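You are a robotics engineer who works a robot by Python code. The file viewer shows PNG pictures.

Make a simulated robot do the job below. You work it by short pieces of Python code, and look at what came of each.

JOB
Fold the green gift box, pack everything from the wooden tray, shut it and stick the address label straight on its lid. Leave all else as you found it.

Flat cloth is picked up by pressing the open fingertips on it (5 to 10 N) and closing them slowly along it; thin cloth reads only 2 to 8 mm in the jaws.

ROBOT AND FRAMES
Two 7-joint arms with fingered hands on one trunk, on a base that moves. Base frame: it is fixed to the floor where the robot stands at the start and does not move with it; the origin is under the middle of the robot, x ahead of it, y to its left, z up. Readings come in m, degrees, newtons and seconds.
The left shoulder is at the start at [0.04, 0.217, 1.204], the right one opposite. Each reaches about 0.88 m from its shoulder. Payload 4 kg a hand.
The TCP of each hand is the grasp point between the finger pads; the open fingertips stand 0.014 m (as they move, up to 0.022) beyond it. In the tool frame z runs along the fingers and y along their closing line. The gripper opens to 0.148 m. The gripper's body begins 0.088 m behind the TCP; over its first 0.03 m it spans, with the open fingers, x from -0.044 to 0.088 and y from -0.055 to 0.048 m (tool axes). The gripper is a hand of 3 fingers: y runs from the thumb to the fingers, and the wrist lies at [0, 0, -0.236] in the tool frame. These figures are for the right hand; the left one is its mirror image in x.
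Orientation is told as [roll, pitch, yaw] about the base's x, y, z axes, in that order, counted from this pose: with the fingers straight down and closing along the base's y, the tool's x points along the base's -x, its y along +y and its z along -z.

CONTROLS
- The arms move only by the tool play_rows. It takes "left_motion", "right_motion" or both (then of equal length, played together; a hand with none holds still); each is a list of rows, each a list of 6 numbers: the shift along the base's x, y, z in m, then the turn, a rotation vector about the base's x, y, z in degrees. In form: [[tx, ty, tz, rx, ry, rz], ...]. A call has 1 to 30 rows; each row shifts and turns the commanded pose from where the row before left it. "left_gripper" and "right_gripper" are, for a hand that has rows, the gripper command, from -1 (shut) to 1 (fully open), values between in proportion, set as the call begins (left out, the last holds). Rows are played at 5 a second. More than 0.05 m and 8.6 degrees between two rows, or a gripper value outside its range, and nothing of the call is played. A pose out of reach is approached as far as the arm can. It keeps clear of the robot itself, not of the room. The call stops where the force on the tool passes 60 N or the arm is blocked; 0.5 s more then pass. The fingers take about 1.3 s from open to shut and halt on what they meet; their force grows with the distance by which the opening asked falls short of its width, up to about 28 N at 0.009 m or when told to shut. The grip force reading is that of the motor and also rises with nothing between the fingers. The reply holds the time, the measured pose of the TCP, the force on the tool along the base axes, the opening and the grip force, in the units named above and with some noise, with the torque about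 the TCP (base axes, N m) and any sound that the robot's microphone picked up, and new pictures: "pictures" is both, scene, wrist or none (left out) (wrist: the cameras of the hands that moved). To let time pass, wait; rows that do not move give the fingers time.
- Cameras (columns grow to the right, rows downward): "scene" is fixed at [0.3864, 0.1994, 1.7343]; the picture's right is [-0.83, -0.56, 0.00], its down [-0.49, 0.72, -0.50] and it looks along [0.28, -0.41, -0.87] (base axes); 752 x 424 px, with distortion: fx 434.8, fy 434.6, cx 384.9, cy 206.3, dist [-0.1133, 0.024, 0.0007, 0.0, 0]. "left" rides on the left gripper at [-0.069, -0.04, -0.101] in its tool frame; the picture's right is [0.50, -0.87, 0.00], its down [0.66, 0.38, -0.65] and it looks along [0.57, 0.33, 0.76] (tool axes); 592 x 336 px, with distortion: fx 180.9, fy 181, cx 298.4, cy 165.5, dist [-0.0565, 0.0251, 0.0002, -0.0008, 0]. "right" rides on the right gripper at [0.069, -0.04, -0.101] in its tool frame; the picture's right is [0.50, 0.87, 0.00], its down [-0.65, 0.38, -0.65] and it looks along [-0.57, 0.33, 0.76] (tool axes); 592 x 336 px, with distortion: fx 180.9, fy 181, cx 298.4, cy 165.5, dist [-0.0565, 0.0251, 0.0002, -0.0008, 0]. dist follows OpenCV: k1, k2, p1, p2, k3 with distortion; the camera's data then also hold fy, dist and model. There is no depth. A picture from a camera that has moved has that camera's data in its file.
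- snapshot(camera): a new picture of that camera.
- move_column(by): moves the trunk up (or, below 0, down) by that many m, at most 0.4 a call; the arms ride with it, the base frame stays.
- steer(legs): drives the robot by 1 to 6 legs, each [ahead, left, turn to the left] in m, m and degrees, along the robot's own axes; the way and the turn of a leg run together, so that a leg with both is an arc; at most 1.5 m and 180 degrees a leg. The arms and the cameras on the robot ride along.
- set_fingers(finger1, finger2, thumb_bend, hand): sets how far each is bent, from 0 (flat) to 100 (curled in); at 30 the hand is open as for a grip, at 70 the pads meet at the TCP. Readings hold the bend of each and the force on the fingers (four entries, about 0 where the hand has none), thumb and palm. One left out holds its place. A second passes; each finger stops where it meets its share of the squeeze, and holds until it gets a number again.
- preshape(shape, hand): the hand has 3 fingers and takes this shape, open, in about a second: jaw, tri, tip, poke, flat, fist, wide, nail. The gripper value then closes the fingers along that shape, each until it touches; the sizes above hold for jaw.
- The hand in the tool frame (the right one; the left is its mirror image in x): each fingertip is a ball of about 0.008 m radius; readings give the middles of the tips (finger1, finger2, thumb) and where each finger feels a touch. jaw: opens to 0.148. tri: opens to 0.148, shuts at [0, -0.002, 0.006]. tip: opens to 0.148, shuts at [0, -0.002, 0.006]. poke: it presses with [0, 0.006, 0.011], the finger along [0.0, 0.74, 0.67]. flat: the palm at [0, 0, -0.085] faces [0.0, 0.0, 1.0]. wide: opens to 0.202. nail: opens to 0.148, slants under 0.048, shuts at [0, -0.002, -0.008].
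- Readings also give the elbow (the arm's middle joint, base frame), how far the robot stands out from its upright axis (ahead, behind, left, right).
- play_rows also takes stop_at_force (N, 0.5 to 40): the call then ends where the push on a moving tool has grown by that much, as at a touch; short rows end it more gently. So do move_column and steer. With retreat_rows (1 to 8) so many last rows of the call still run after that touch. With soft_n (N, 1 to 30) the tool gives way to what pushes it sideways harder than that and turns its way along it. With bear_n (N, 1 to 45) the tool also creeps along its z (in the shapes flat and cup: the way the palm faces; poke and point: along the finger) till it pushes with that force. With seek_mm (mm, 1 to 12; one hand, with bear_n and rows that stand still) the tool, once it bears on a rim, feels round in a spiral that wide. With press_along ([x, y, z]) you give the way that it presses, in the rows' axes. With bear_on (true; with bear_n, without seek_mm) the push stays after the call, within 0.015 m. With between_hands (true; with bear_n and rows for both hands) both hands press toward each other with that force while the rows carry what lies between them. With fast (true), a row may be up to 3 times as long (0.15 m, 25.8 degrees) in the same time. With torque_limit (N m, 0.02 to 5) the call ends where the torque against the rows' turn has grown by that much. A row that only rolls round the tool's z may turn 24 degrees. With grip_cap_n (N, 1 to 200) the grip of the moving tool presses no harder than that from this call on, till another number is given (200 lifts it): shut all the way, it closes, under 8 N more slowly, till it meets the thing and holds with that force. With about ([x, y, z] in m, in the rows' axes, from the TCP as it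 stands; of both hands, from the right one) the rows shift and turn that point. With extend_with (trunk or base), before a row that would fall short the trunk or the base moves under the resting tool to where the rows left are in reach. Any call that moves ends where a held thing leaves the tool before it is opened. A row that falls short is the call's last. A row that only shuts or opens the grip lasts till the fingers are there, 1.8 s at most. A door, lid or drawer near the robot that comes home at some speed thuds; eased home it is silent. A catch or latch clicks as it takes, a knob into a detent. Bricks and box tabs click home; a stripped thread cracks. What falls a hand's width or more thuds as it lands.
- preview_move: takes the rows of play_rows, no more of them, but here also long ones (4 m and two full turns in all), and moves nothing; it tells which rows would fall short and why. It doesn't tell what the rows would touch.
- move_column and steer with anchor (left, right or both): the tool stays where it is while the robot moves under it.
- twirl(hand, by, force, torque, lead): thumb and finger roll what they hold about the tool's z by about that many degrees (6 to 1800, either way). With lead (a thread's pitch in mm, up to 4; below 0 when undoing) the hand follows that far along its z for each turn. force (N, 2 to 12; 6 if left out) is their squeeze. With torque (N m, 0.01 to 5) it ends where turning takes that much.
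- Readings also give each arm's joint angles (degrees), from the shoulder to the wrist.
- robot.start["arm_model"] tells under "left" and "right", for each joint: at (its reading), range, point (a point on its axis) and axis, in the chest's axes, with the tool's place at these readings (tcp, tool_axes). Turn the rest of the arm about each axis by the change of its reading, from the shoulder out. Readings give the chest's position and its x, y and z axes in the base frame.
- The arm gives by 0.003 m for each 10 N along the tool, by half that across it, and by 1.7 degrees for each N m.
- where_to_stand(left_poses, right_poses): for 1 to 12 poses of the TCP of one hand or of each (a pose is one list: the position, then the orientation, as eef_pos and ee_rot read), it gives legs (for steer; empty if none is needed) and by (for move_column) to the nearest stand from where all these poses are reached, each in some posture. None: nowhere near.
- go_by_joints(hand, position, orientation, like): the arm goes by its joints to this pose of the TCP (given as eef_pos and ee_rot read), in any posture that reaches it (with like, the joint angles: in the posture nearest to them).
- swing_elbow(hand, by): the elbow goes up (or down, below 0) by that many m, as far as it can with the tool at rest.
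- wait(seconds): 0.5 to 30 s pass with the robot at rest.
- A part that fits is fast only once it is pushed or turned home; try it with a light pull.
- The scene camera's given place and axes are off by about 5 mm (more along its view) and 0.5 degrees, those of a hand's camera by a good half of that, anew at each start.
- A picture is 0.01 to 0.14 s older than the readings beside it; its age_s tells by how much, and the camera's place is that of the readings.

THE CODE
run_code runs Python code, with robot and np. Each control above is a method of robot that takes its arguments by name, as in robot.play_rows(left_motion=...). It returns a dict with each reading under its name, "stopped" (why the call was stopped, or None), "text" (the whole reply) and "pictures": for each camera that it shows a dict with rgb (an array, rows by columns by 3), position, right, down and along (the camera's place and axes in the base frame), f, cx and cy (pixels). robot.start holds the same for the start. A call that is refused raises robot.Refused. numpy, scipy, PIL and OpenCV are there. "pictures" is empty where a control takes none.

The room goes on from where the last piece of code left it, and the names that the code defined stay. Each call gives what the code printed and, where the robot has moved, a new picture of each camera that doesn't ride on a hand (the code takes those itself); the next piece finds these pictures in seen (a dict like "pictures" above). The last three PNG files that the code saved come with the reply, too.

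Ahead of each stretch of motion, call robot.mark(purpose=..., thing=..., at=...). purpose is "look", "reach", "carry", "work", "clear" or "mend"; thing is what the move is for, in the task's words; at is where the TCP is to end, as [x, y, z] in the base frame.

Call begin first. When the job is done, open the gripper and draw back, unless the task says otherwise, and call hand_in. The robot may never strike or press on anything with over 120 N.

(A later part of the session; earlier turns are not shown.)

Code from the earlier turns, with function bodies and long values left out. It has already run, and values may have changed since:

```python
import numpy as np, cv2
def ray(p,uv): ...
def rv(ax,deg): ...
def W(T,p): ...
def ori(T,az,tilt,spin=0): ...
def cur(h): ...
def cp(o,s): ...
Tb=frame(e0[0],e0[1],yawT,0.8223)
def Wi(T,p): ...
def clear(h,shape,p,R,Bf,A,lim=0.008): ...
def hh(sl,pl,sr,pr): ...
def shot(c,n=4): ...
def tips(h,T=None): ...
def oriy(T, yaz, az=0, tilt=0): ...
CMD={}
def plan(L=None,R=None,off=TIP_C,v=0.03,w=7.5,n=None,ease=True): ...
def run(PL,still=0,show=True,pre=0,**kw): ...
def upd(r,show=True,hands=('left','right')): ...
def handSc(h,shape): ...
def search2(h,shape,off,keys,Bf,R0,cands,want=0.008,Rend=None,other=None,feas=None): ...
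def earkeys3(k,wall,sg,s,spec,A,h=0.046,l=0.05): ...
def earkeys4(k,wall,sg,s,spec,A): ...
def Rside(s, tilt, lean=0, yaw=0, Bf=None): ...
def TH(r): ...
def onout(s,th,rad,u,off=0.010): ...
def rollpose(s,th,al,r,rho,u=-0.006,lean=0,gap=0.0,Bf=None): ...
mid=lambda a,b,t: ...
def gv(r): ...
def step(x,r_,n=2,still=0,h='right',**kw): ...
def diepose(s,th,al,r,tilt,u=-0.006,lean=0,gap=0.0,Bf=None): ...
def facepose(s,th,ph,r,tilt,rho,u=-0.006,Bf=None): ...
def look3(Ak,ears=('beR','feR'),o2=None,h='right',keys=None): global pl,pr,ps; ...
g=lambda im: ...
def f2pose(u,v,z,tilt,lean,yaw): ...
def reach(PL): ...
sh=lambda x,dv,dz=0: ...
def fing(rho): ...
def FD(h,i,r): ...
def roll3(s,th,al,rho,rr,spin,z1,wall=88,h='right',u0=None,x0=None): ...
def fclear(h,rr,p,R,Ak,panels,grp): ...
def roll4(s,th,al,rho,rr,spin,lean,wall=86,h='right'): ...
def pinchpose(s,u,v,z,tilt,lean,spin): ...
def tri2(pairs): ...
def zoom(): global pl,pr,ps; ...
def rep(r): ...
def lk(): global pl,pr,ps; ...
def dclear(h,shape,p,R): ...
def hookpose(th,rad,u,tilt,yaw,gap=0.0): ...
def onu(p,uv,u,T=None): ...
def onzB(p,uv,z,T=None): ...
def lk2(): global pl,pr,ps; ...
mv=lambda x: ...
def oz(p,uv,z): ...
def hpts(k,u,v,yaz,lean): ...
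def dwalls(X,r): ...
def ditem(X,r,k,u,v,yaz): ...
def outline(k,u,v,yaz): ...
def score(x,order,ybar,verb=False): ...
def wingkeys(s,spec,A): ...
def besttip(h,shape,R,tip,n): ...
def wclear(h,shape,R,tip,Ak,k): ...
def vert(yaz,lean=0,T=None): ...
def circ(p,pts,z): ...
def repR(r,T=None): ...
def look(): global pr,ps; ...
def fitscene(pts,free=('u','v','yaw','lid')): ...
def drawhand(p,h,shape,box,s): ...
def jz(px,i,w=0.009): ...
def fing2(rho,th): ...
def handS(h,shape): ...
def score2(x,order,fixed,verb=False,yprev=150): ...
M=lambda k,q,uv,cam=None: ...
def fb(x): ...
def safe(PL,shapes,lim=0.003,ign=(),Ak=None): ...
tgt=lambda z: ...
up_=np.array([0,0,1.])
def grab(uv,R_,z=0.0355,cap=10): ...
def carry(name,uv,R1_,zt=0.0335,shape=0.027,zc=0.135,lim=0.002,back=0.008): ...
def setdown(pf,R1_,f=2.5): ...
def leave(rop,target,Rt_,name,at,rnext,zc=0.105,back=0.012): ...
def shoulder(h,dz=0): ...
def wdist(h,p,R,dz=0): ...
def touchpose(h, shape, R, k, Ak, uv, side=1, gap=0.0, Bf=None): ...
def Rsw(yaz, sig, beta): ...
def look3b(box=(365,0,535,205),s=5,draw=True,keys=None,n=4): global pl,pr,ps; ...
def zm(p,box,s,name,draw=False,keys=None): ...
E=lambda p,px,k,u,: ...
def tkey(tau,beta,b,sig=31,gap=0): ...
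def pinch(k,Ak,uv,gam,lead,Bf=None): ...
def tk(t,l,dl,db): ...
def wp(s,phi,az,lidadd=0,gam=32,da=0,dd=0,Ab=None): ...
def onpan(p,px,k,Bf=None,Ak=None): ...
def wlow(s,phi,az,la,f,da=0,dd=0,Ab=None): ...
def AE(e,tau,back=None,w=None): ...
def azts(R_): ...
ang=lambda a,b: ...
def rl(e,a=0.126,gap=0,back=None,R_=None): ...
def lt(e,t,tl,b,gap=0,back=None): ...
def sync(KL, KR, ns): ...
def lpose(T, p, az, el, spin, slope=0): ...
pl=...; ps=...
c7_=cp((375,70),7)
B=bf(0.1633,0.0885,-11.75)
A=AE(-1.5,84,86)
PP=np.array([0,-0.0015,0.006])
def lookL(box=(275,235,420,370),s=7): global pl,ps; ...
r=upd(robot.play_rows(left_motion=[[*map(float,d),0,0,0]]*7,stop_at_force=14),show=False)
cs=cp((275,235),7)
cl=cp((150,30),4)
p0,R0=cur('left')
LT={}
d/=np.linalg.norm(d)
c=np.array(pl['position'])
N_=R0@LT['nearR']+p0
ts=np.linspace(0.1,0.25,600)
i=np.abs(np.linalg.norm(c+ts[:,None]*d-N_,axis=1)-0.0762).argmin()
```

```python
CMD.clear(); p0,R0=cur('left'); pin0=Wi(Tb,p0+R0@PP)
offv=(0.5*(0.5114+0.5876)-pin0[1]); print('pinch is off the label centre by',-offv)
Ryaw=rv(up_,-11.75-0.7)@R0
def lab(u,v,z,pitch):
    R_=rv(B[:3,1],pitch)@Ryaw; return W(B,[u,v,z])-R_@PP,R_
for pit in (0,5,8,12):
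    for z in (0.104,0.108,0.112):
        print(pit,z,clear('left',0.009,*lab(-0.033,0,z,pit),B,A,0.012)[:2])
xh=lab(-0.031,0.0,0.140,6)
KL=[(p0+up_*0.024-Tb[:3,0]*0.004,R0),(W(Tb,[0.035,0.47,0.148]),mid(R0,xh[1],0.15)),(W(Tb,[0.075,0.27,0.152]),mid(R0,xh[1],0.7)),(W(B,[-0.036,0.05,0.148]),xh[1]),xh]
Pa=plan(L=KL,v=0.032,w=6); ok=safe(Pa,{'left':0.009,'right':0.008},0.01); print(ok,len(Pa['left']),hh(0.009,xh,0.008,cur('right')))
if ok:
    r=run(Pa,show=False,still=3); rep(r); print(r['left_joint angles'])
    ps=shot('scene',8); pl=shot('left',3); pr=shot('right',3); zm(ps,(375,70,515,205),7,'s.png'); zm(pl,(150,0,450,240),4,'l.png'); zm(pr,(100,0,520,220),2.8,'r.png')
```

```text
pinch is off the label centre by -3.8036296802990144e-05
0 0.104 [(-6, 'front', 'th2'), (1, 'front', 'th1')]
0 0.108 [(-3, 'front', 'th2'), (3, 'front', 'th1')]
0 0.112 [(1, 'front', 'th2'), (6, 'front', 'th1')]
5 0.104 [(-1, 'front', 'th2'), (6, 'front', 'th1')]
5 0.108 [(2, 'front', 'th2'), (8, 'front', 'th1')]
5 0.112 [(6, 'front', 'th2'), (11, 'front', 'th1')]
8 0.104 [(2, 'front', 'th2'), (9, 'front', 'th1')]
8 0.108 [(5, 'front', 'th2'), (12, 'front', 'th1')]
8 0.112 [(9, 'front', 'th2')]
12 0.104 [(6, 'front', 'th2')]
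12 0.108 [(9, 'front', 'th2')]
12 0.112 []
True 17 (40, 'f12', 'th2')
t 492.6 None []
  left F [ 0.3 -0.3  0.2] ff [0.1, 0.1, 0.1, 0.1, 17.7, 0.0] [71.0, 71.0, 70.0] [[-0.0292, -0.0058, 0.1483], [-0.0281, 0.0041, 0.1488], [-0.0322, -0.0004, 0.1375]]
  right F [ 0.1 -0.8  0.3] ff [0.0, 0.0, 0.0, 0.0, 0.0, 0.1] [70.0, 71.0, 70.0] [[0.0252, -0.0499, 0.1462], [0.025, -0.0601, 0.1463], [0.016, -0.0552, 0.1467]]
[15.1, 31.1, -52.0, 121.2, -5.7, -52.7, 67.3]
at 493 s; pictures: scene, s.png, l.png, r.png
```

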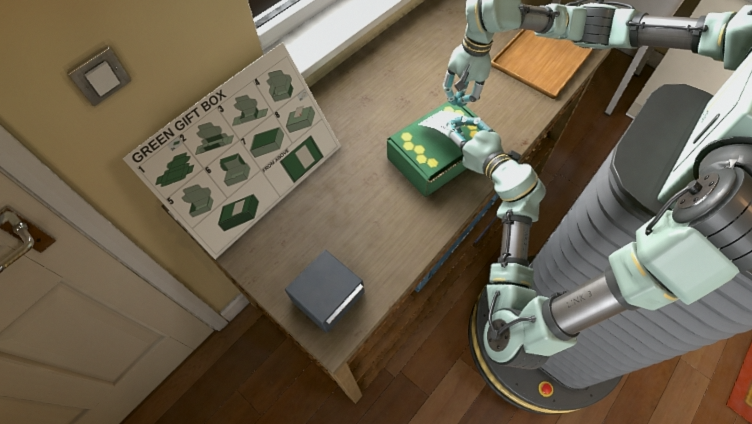

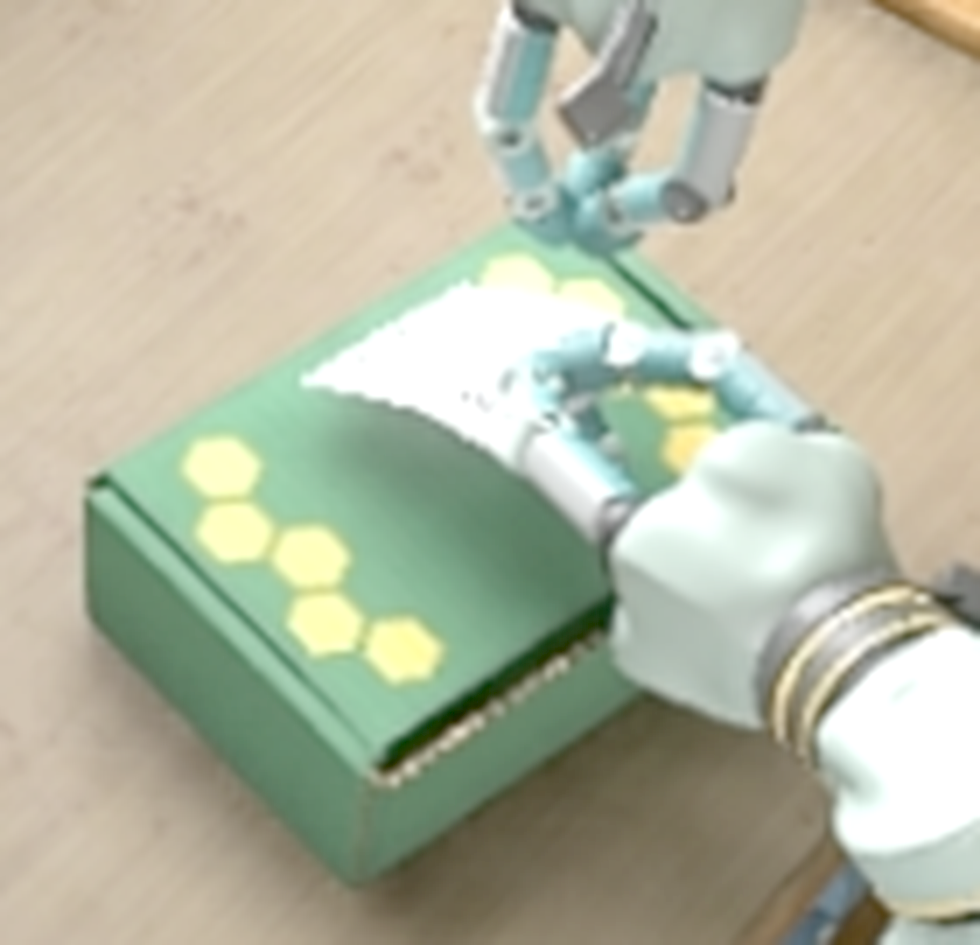

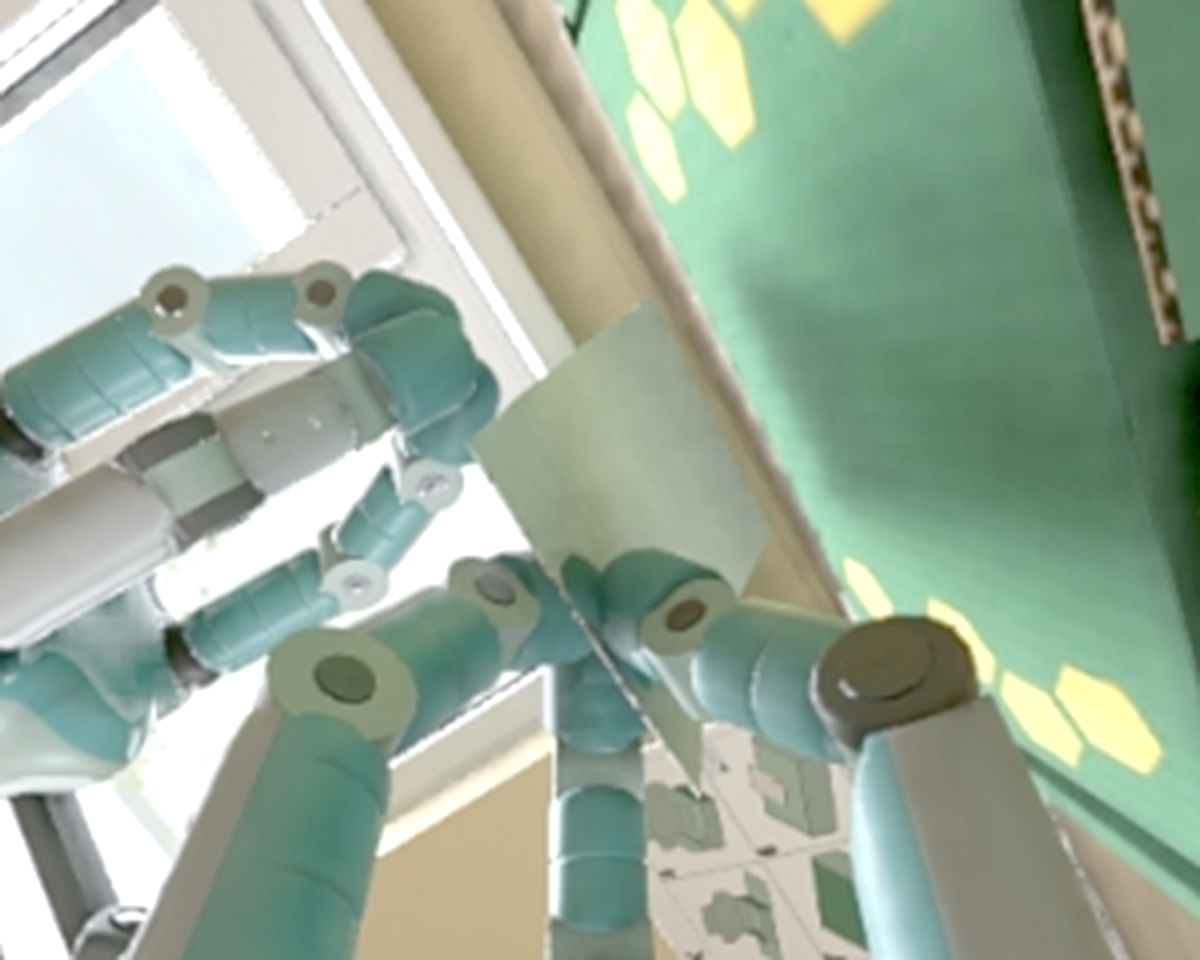

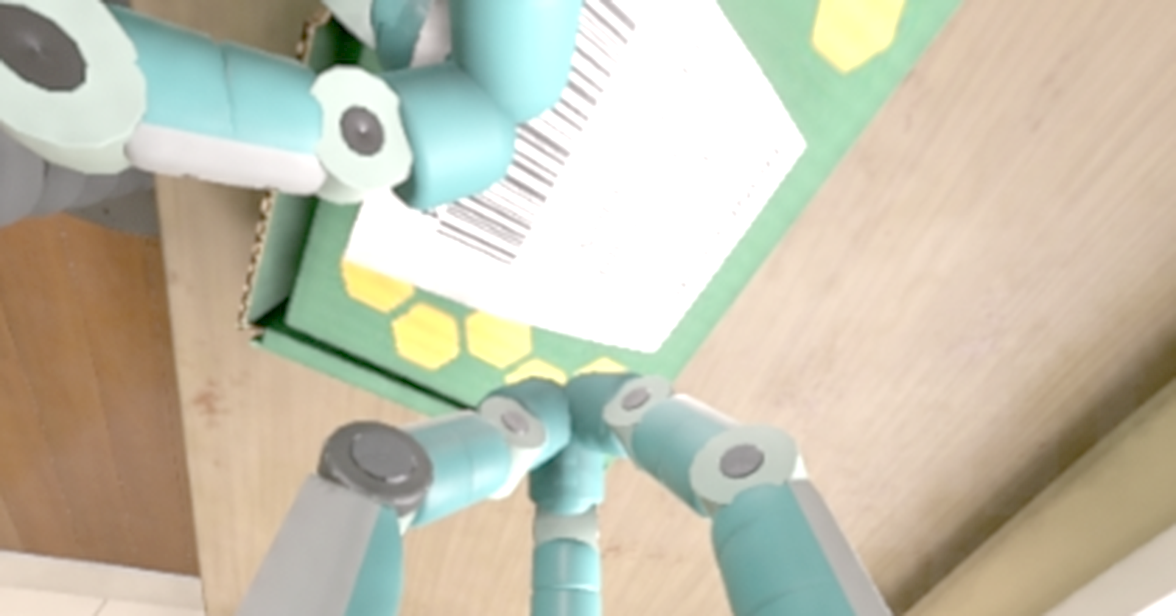

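```python
cl=cp((150,0),4); cr=cp((100,0),2.8); LB={}
for nm,prs in (('farR',[(pl,cl(652,297)),(pr,cr(655,353))]),('farL',[(pl,cl(772,530)),(pr,cr(807,145))]),('nearR',[(pl,cl(469,442)),(pr,cr(343,260))]),('farL+scene',[(pl,cl(772,530)),(pr,cr(807,145)),(ps,c7_(298,381))])):
    X,e=tri2(prs); LB[nm]=Wi(B,X); print(nm,LB[nm].round(4),e)
X,e=tri2([(pl,cl(843,45)),(pr,cr(395,309))]); print('hex vertex?',Wi(B,X).round(4),e)
X,e=tri2([(pl,cl(678,203)),(pr,cr(605,358))]); print('hex vertex?',Wi(B,X).round(4),e)
print('far edge angle',np.degrees(np.arctan2(-(LB['farL']-LB['farR'])[0],(LB['farL']-LB['farR'])[1])),'side angle',np.degrees(np.arctan2((LB['farR']-LB['nearR'])[1],(LB['farR']-LB['nearR'])[0])))
print('lid back',[onzB(pr,cr(*q),0.073).round(4) for q in [(958,10),(800,222),(672,382)]],'front',[onzB(pr,cr(*q),0.069).round(4) for q in [(320,205),(286,322)]],[onzB(pl,cl(*q),0.069).round(4) for q in [(1020,20),(1130,430),(1190,690)]])
print(Wi(B,cur('left')[0]+cur('left')[1]@PP))
```

```text
farR [ 0.0571 -0.039   0.0913] [0.5, 0.5]
farL [0.0582 0.0365 0.0912] [0.1, 0.1]
nearR [-0.0407 -0.0387  0.1461] [0.7, 0.7]
farL+scene [0.0573 0.0364 0.0911] [0.3, 0.9, 1.1]
hex vertex? [-0.0313 -0.064   0.0741] [10.0, 10.0]
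hex vertex? [ 0.0477 -0.0541  0.0771] [0.3, 0.3]
far edge angle -0.866413768692601 side angle -0.2270754346906285
lid back [array([0.0815, 0.0866, 0.073 ]), array([0.0827, 0.0217, 0.073 ]), array([ 0.0804, -0.0514,  0.073 ])] front [array([-0.0642, -0.0547,  0.069 ]), array([-0.0645, -0.1005,  0.069 ])] [array([-0.0635, -0.0442,  0.069 ]), array([-0.0636,  0.0055,  0.069 ]), array([-0.0621,  0.0525,  0.069 ])]
[-0.0294784  -0.00073064  0.14250957]
at 493 s; pictures: none, as the robot has not moved
```

```python
CMD.clear(); p0,R0=cur('left'); eu,ev=B[:3,0],B[:3,1]; pin=p0+R0@PP
Rn=rv(up_,0.4)@R0
def lp(du,dv,dz,R_=Rn): return pin+eu*du+ev*dv+up_*dz-R_@PP,R_
KL=[lp(0.005,0.001,-0.010),lp(0.0065,0.001,-0.019),lp(0.0025,0.001,-0.031)]
pr0,Rr0=cur('right')
RRp=oriy(B,0,-110,5)
KR=[(W(B,[0.04,-0.048,0.143]),RRp),(W(B,[0.051,-0.025,0.128]),RRp),(W(B,[0.053,-0.002,0.107]),RRp)]
Pa=sync(KL,KR,[2,2,3])
print(clear('left',0.009,*KL[-1],B,A,0.012),hh(0.009,KL[-1],0.008,KR[-1]),wdist('right',*KR[-1]))
if safe(Pa,{'left':0.009,'right':0.008},0.002):
    r=run(Pa,show=False); rep(r)
    ps=shot('scene',6); pl=shot('left',3); pr=shot('right',3); zm(ps,(375,70,515,205),7,'s.png'); zm(pl,(150,0,450,240),4,'l.png'); zm(pr,(60,60,480,336),2.8,'r.png')
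```

```text
[(5, 'front', 'th2'), (9, 'front', 'th1')] (30, 'f2tip', 'th2') 0.6022134769109051
t 494.9 None []
  left F [-0.1 -0.4  0.5] ff [0.0, 0.0, 0.1, 0.0, 17.7, 0.1] [71.0, 71.0, 70.0] [[-0.0278, -0.0044, 0.1169], [-0.0266, 0.0055, 0.1174], [-0.0308, 0.001, 0.1061]]
  right F [-0.9  0.9  0.4] ff [0.0, 0.0, 0.0, 0.1, 0.0, 0.1] [70.0, 71.0, 70.0] [[0.0567, 0.0043, 0.0991], [0.0565, -0.006, 0.0995], [0.0476, -0.001, 0.0998]]
at 495 s; pictures: scene, s.png, l.png, r.png
```

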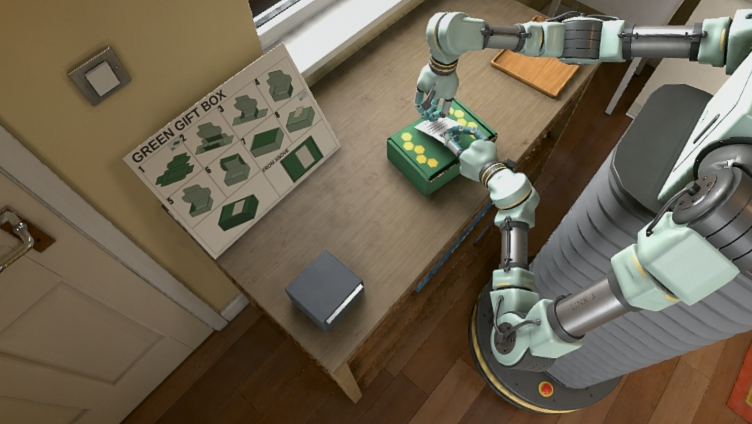

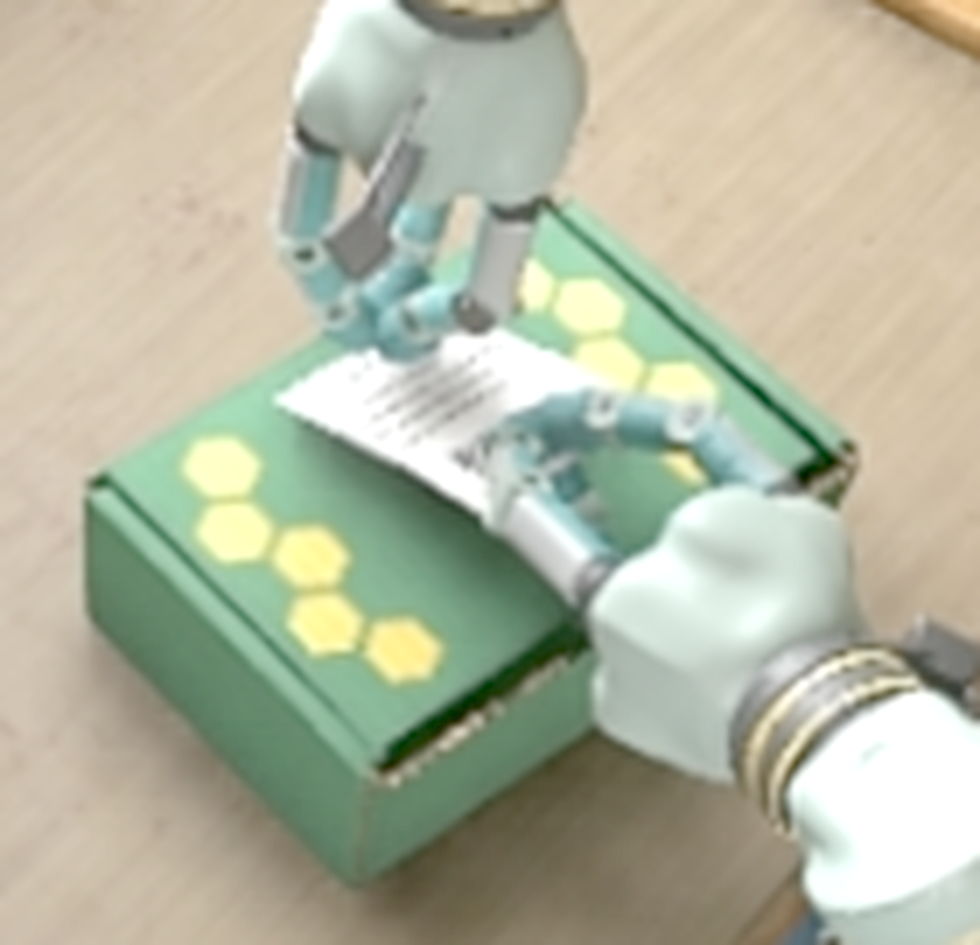

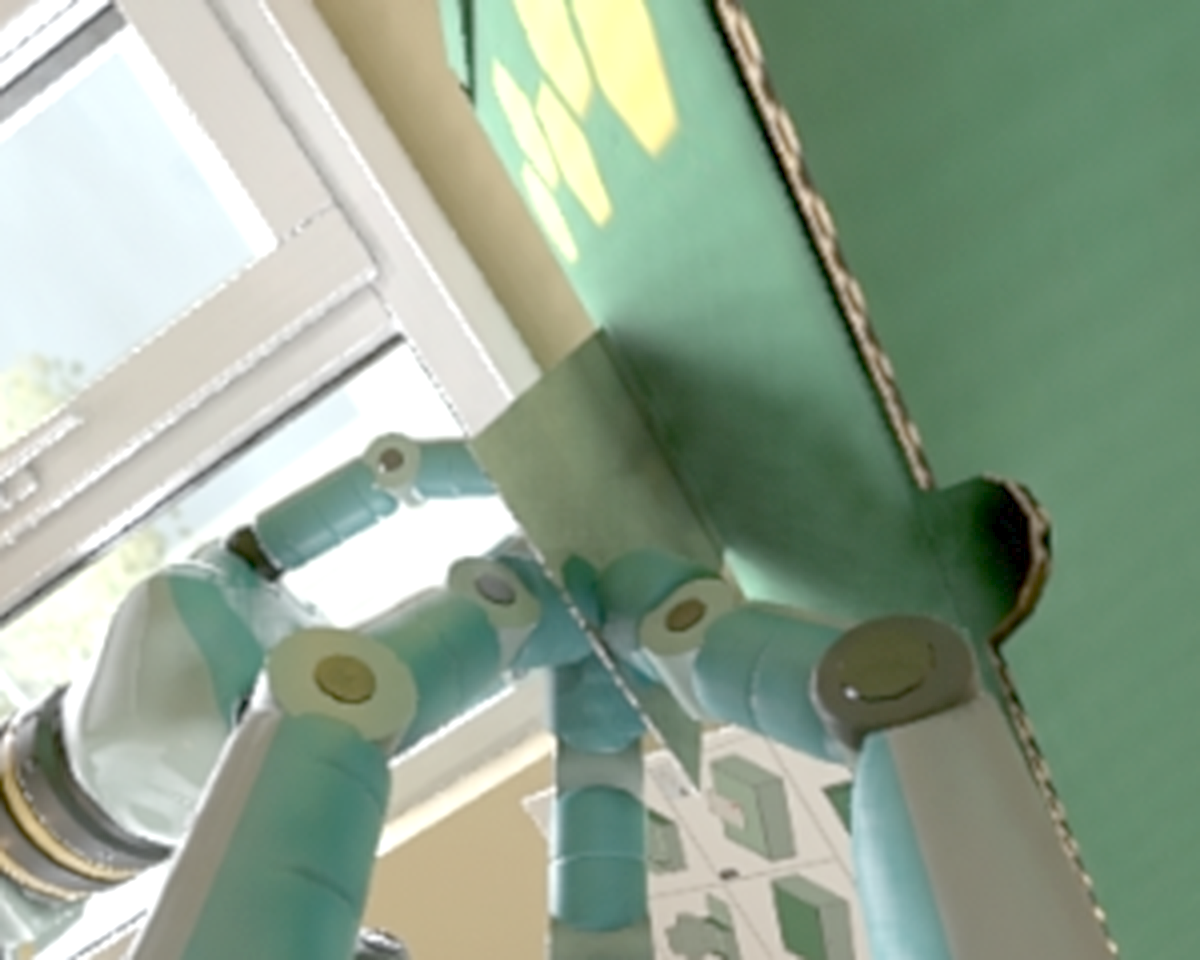

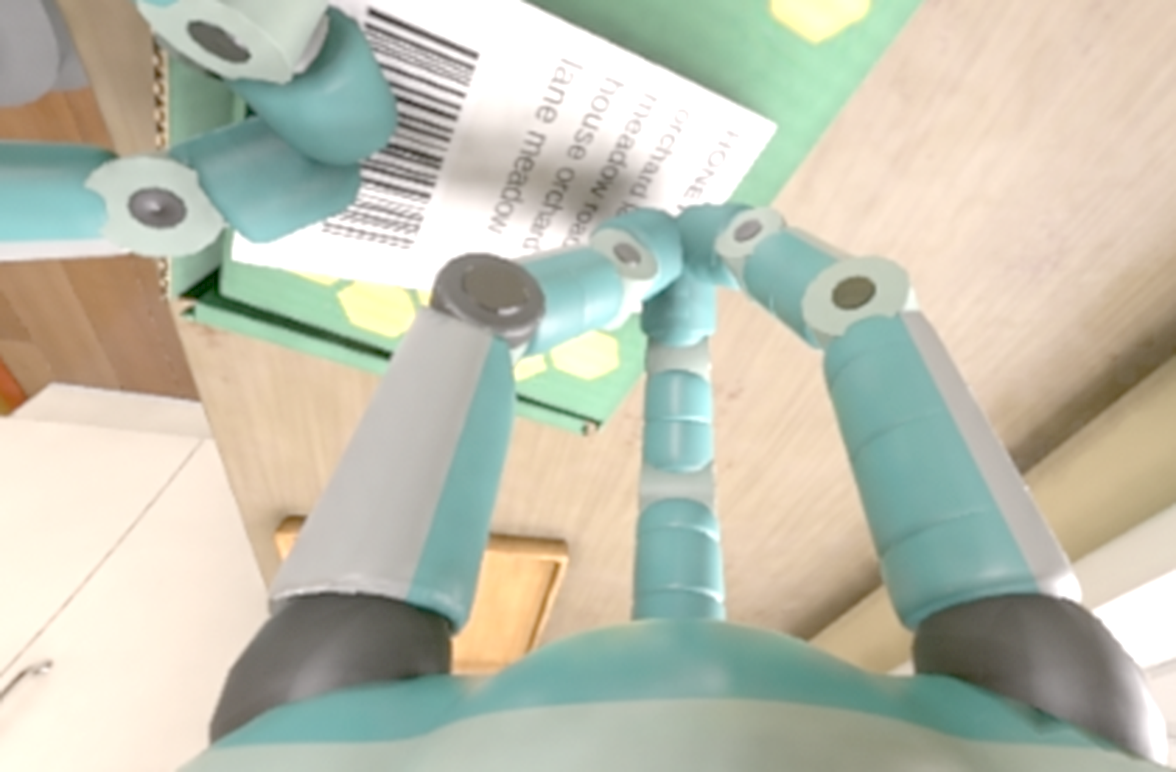

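```python
cr=cp((60,60),2.8); print('farL',onzB(pr,cr(776,127),0.073).round(4),'lid back',[onzB(pr,cr(*q),0.073).round(4) for q in [(918,10),(785,195),(605,420)]],'lid corner',onzB(pr,cr(220,295),0.069).round(4))
CMD.clear(); p0,R0=cur('left'); pr0,Rr0=cur('right')
KL=[(p0+eu*0.001-up_*0.002,R0)]; KR=[(pr0+eu*0.0015+ev*0.0005-up_*0.018,Rr0)]
robot.mark(purpose='work',thing='address label',at=list(map(float,KR[0][0])))
r=run(plan(L=KL,R=KR,v=0.006),show=False); rep(r)
r=upd(robot.play_rows(right_motion=[[0]*6]*5,bear_n=6,press_along=[0,0,-1]),show=False); rep(r)
def lookP():
    global ps,pl,pr
    ps=shot('scene',5); pl=shot('left',2); pr=shot('right',2); zm(ps,(375,70,515,205),7,'s.png'); zm(pl,(100,0,500,280),3,'l.png'); zm(pr,(60,0,520,300),2.6,'r.png')
lookP()
```

```text
farL [0.0673 0.0374 0.073 ] lid back [array([0.0811, 0.0795, 0.073 ]), array([0.0826, 0.0218, 0.073 ]), array([ 0.0792, -0.0981,  0.073 ])] lid corner [-0.0647 -0.1002  0.069 ]
t 496.5 None []
  left F [ 0.1 -0.4 -0.9] ff [0.0, 0.0, 0.1, 0.0, 18.0, 0.0] [71.0, 71.0, 70.0] [[-0.0283, -0.0049, 0.1151], [-0.0272, 0.005, 0.1156], [-0.0314, 0.0005, 0.1043]]
  right F [-0.1 -0.9  1.4] ff [0.1, 0.0, 0.0, 0.0, 0.0, 0.0] [70.0, 71.0, 70.0] [[0.0569, 0.0041, 0.0821], [0.0567, -0.0061, 0.0825], [0.0477, -0.0012, 0.0828]]
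t 497.8 None []
  left F [ 1.6  0.3 -2.7] ff [0.1, 0.0, 0.0, 0.0, 18.8, 0.0] [71.0, 71.0, 69.0] [[-0.0267, -0.0037, 0.1142], [-0.0249, 0.0072, 0.1144], [-0.0298, 0.0016, 0.1035]]
  right F [-0.9 -0.5  6.4] ff [0.0, 0.0, 0.0, 0.0, 0.0, 0.0] [70.0, 71.0, 70.0] [[0.056, 0.0032, 0.0811], [0.0562, -0.0064, 0.0797], [0.0474, -0.0017, 0.0807]]
at 498 s; pictures: scene, s.png, l.png, r.png
```

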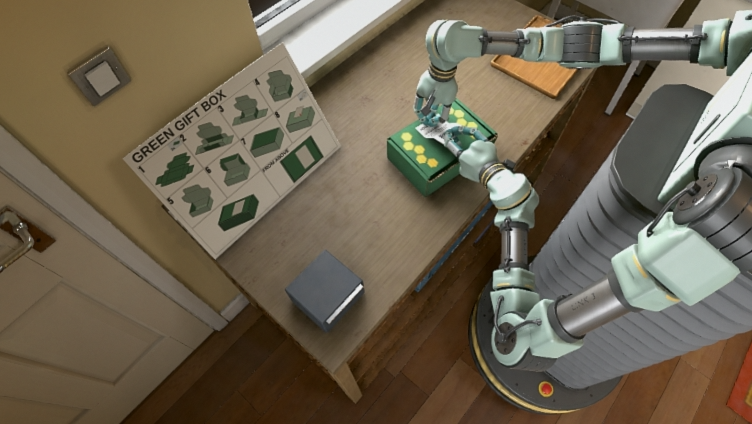

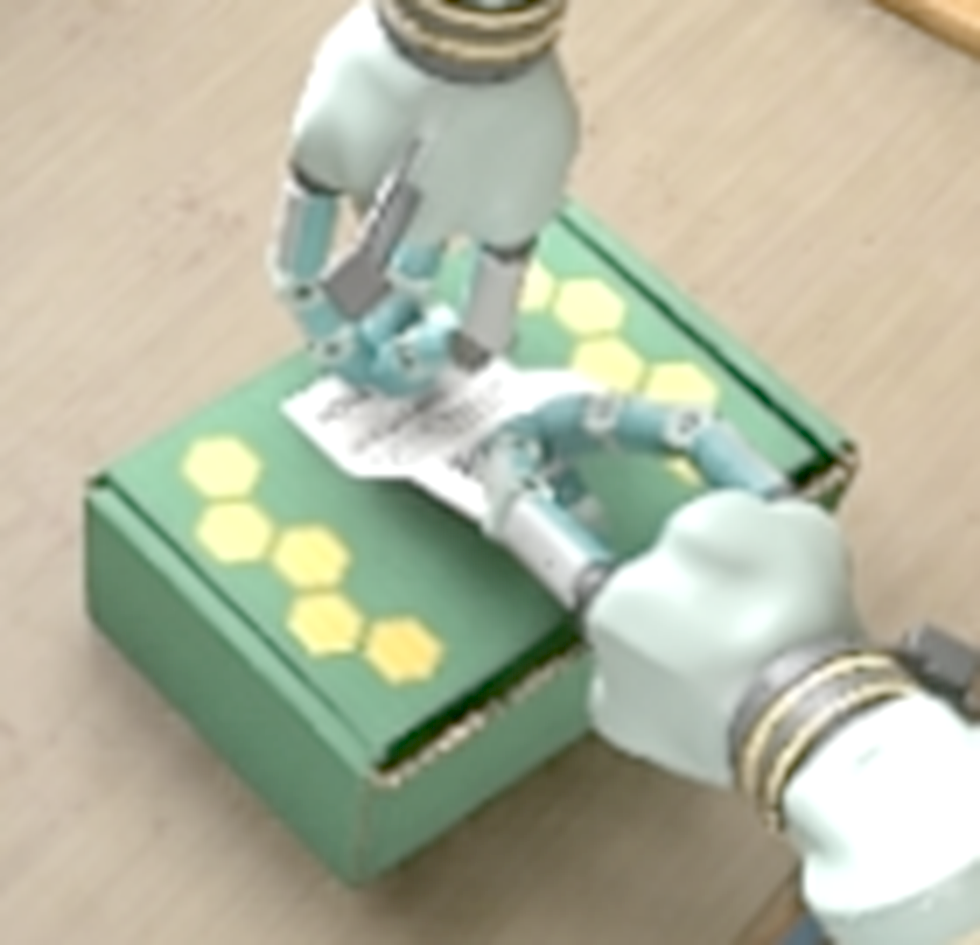

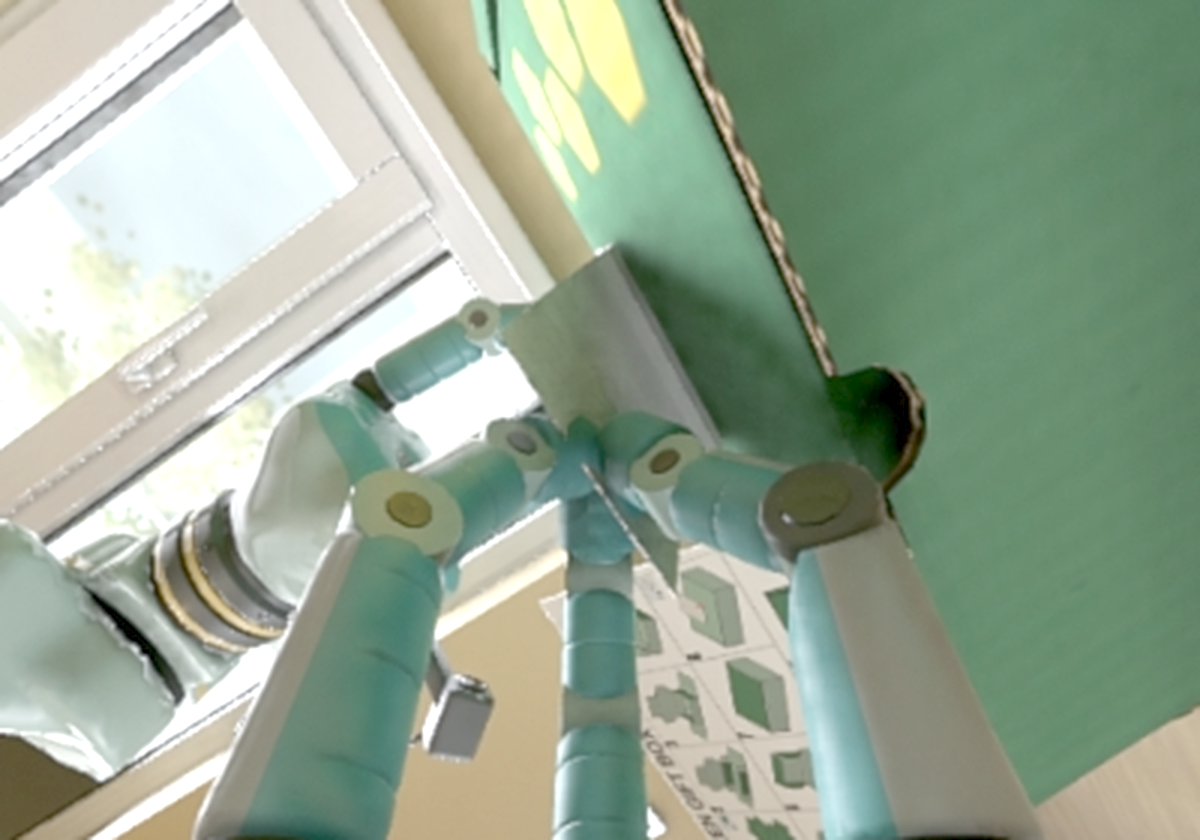

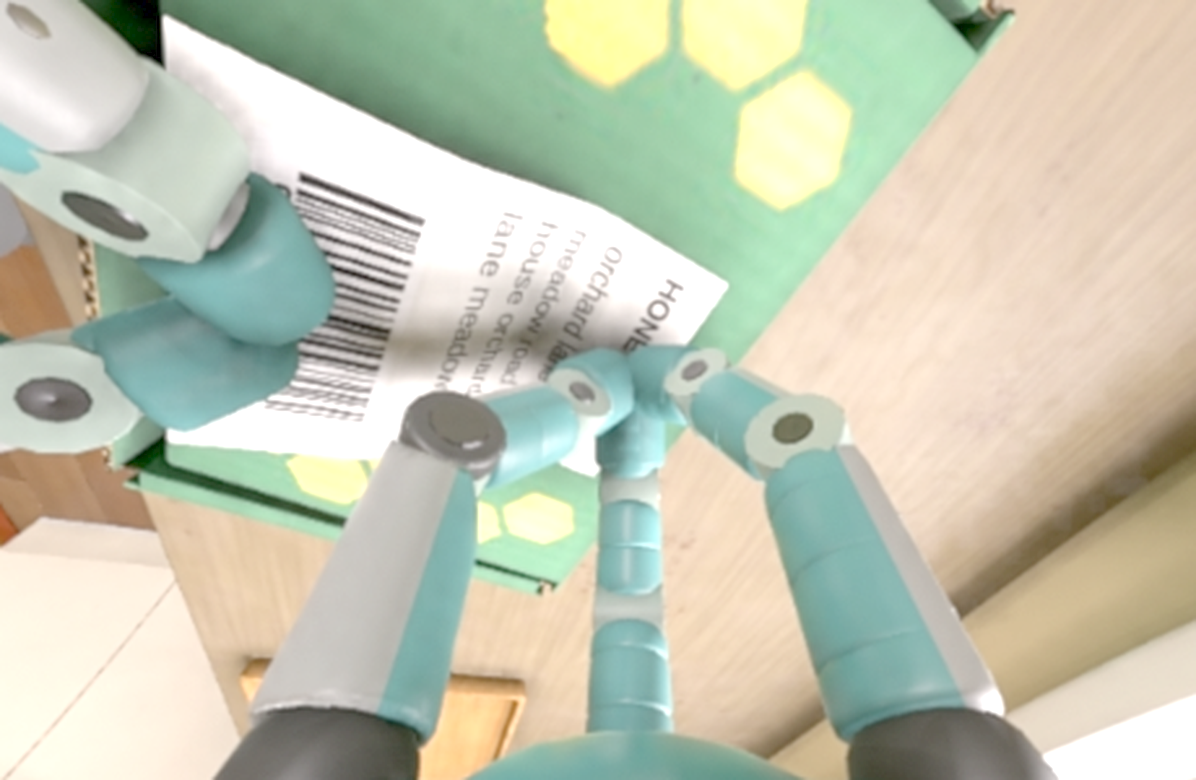

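```python
CMD.pop('left',None); p0,R0=cur('left'); Rh=ori(B,138,52,-12)
xh=touchpose('left',0.008,Rh,'lid',A,(0.147+0.095,0.078),gap=0.002); print(xh[1:],Wi(B,xh[0][0]),ang(Rh,R0)); xh=xh[0]
K1=[(p0-eu*0.012+up_*0.004,R0),(p0-eu*0.036+up_*0.009+ev*0.004,R0)]
Pa=plan(L=K1,v=0.012); print([clear('left',0.014,*x,B,A,0.008)[:1] for x in [(p0,R0)]+Pa['left']])
CMD['left']=K1[-1]; K2=[(W(B,[-0.062,0.04,0.122]),mid(R0,Rh,0.45)),(W(B,[-0.035,0.075,0.106]),Rh),xh]; Pb=plan(L=K2,v=0.02,w=7); CMD.pop('left')
ok=safe(Pb,{'left':0.008,'right':0.008},0.001); print(ok,[hh(0.008,xh,s_,(W(B,[u_,0,0.085]),RRp)) for u_,s_ in ((0.05,0.008),(-0.042,0.008),(-0.055,0.03))])
if ok:
    robot.mark(purpose='clear',thing='address label',at=list(map(float,K1[-1][0])))
    r=run(Pa,show=False,pre=2,left_gripper=float(gv(0.014))); rep(r)
    lookP()
```

```text
('thtip', array([0.247, 0.08 ]), np.float64(0.017)) [-0.01983495  0.08116369  0.09006486] 34
[[(-2, 'front', 'th2')], [(2, 'front', 'th2')], [], [], [], []]
HIT left 7 [(1, 'oL', 'th2'), (1, 'sL', 'th2')]
False [(53, 'f12', 'cam'), (13, 'palm', 'cam'), (6, 'f12', 'f12')]
at 498 s; pictures: none, as the robot has not moved
```

```python
RRw=oriy(B,0,0,8); res=[]
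for az in (105,120,135):
  for tl in (45,52,58):
    for sp_ in (-60,-40,-20,0):
      for a_ in (0.08,0.10):
        R_=ori(B,az,tl,sp_); x=touchpose('left',0.008,R_,'lid',A,(0.147+a_,0.085),gap=0.0)[0]
        c=[q for q in clear('left',0.008,*x,B,A,0.03) if q[1] in('oL','sL','front') and q[2][-1] in '12']
        m=min(hh(0.008,x,s_,(W(B,[u_,0,0.085]),R2))[0] for u_,s_,R2 in ((0.05,0.008,RRp),(0,0.008,RRp),(-0.042,0.008,RRp),(-0.057,0.03,RRw),(-0.02,0.03,RRw),(0.02,0.03,RRw)))
        res.append((ang(R_,R0),az,tl,sp_,a_,c[0][0] if c else 30,m))
for x in sorted([x for x in res if x[5]>=5 and x[6]>=15])[:8]: print(x)
```

```text
(56, 120, 45, 0, 0.1, 5, 17)
(61, 105, 45, -20, 0.1, 6, 16)
(64, 105, 52, -60, 0.08, 6, 19)
(64, 105, 52, -60, 0.1, 6, 15)
(69, 105, 45, 0, 0.08, 6, 17)
(69, 105, 45, 0, 0.1, 6, 21)
at 498 s; pictures: none, as the robot has not moved
```

```python
CMD.pop('left',None); p0,R0=cur('left'); Rh=ori(B,106,47,-25)
xh=touchpose('left',0.008,Rh,'lid',A,(0.147+0.088,0.083),gap=0.001)[0]; print(Wi(B,xh[0]))
K1=[(p0-eu*0.012+up_*0.005,R0),(p0-eu*0.036+up_*0.010+ev*0.004,R0)]
Pa=plan(L=K1,v=0.012)
CMD['left']=K1[-1]; K2=[(W(B,[-0.066,0.045,0.124]),mid(R0,Rh,0.35)),(W(B,[-0.035,0.085,0.112]),mid(R0,Rh,0.85)),(xh[0]+up_*0.012,Rh),xh]; Pb=plan(L=K2,v=0.024,w=8); CMD.pop('left')
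ok=safe(Pb,{'left':0.008,'right':0.008},0.003,ign=[('lid','tip'),('lid','3')]); print(ok,[hh(0.008,xh,s_,(W(B,[u_,0,0.085]),R2)) for u_,s_,R2 in ((0.05,0.008,RRp),(-0.042,0.008,RRp),(-0.057,0.03,RRw),(0.0,0.03,RRw))])
if ok:
    robot.mark(purpose='clear',thing='address label',at=list(map(float,K1[-1][0])))
    r=run(Pa,show=False,pre=1,left_gripper=float(gv(0.013))); rep(r)
    lookP()
```

```text
[-0.01048452  0.08721813  0.08878548]
True [(41, 'f11', 'cam'), (28, 'f12', 'f12'), (10, 'f12', 'f12'), (23, 'f11', 'cam')]
t 500.3 None []
  left F [-0.9  0.5  0.3] ff [0.0, 0.0, 0.1, 0.1, 0.9, 0.0] [69.0, 69.0, 67.0] [[-0.063, -0.0029, 0.1268], [-0.0594, 0.0142, 0.1256], [-0.0653, 0.0067, 0.1108]]
  right F [-0.4 -0.3  5.7] ff [0.0, 0.0, 0.0, 0.1, 0.1, 0.0] [71.0, 71.0, 70.0] [[0.0575, 0.0036, 0.0814], [0.0578, -0.006, 0.0799], [0.0489, -0.0013, 0.0809]]
at 501 s; pictures: scene, s.png, l.png, r.png
```

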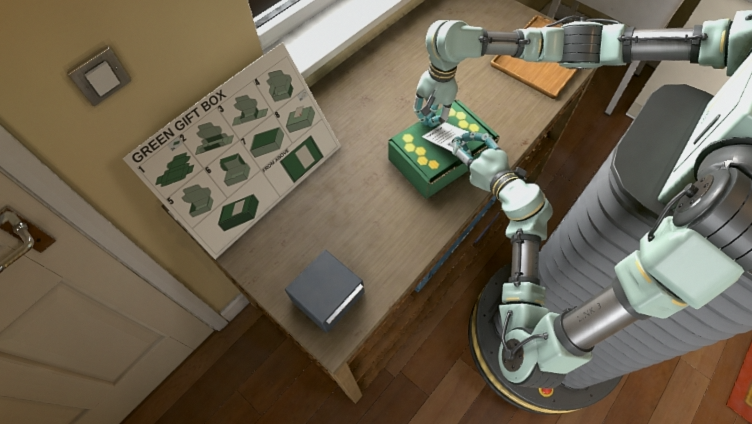

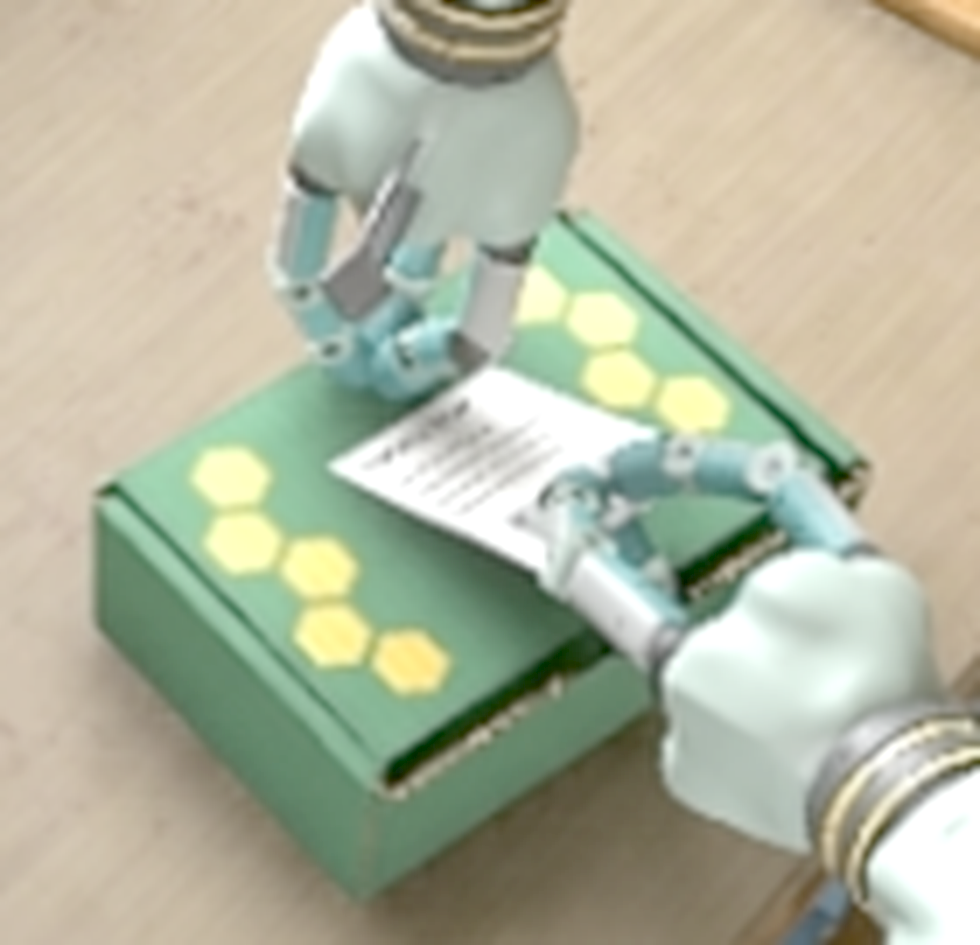

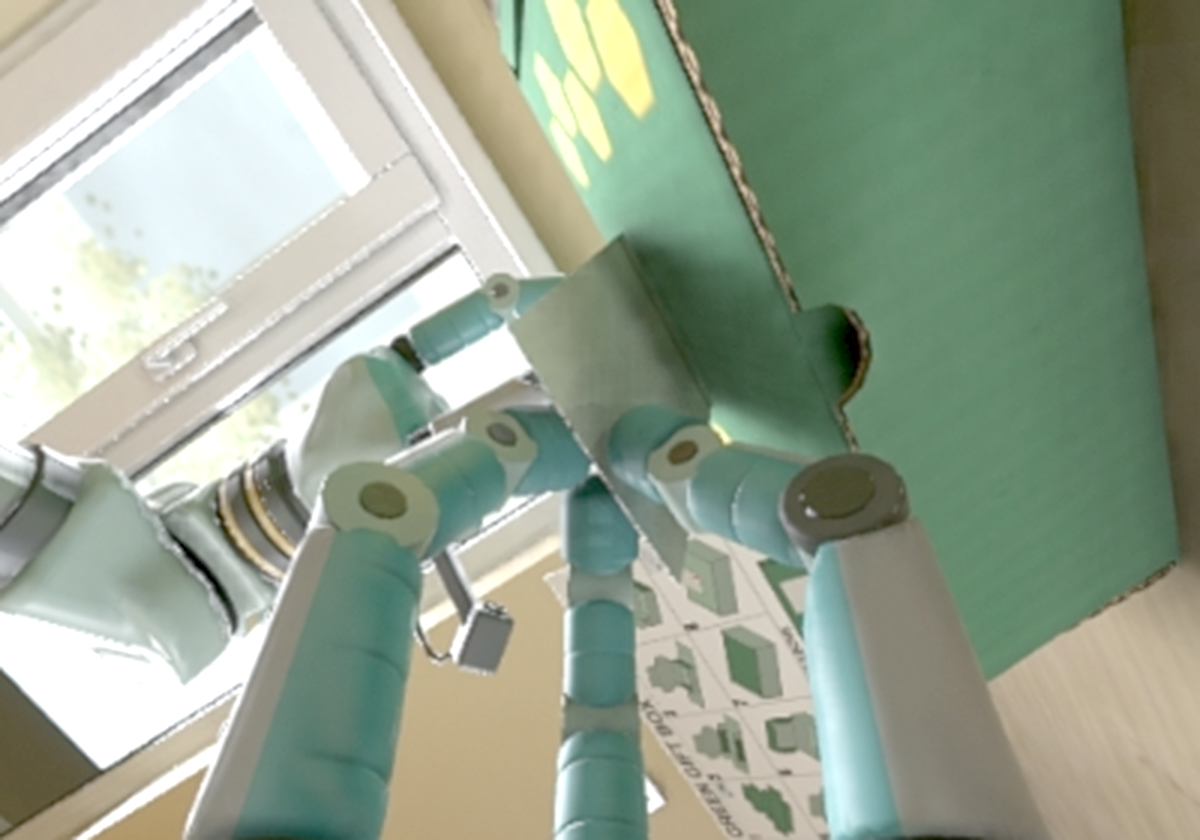

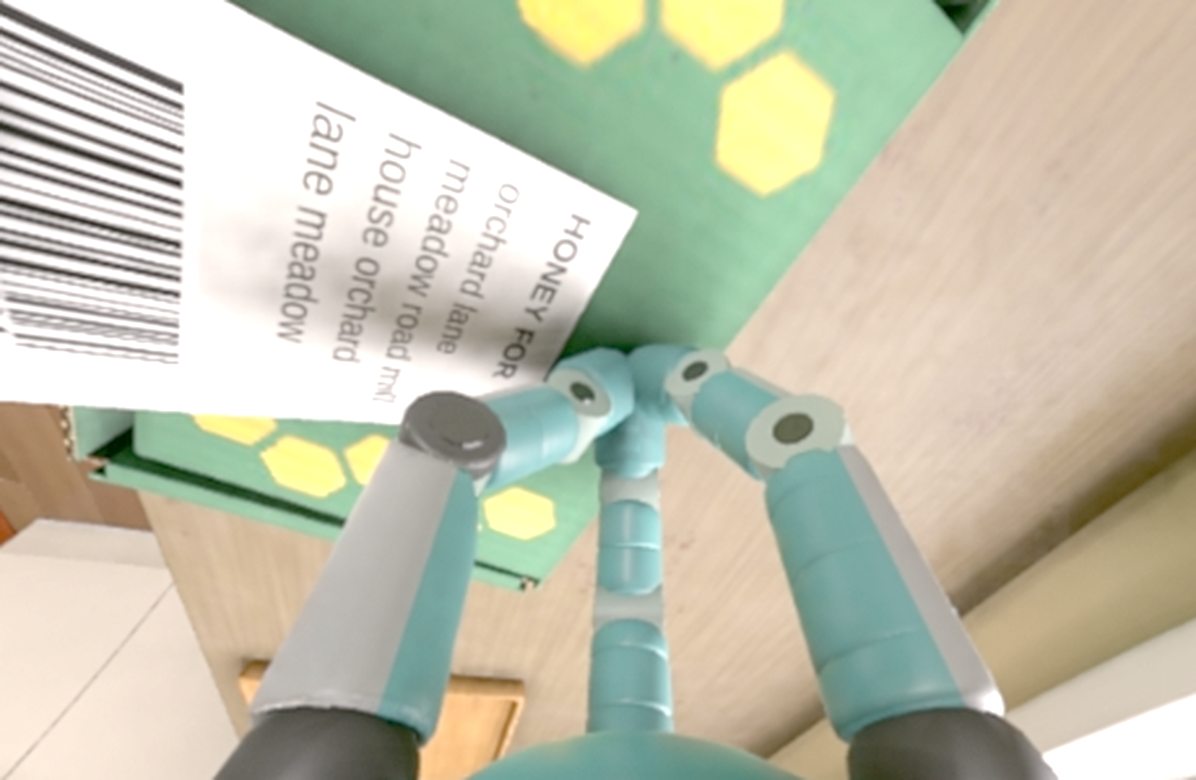

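```python
print(r['left_finger_gap'],r['left_grasp_force'],r.get('left_touch'),r['left_fingertips'])
CMD.pop('left',None); p0,R0=cur('left'); pr0,Rr0=cur('right')
robot.mark(purpose='mend',thing='address label',at=list(map(float,p0+up_*0.03+eu*0.02)))
r=upd(robot.play_rows(left_motion=[[0]*6],left_gripper=-1,grip_cap_n=20),show=False); print(r['left_finger_gap'],r['left_finger forces'],r['left_wrist_force'])
if r['left_finger forces'][4]>3:
    CMD.clear(); p0,R0=cur('left')
    KL=[(p0+up_*0.018+eu*0.006,R0),(p0+up_*0.031+eu*0.016-ev*0.003,R0)]; KR=[(pr0+up_*0.03+eu*0.002,Rr0),(pr0+up_*0.048-ev*0.012+eu*0.002,Rr0)]
    r=run(sync(KL,KR,[3,2]),show=False,still=2); rep(r)
lookP()
```

```text
0.0101 0.1 [None, None, [0.0005, -0.0036, 0.0052]] [[-0.008, 0.0061, 0.0045], [0.0095, 0.0053, 0.0046], [0.0012, -0.0103, 0.0046]]
0.0037 [0.0, 0.0, 0.1, 0.1, 5.5, 0.0] [-0.2, 0.4, -0.1]
t 503.2 None []
  left F [-0.1 -0.4  1.1] ff [0.0, 0.1, 0.0, 0.1, 15.4, 0.0] [71.0, 71.0, 68.0] [[-0.0477, -0.0013, 0.1538], [-0.0461, 0.0107, 0.1535], [-0.0506, 0.0038, 0.143]]
  right F [-1.1 -0.7  0.3] ff [0.0, 0.0, 0.0, 0.0, 0.0, 0.1] [70.0, 71.0, 70.0] [[0.0579, -0.0096, 0.1264], [0.0582, -0.0191, 0.1249], [0.0493, -0.0144, 0.1259]]
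at 503 s; pictures: scene, s.png, l.png, r.png
```

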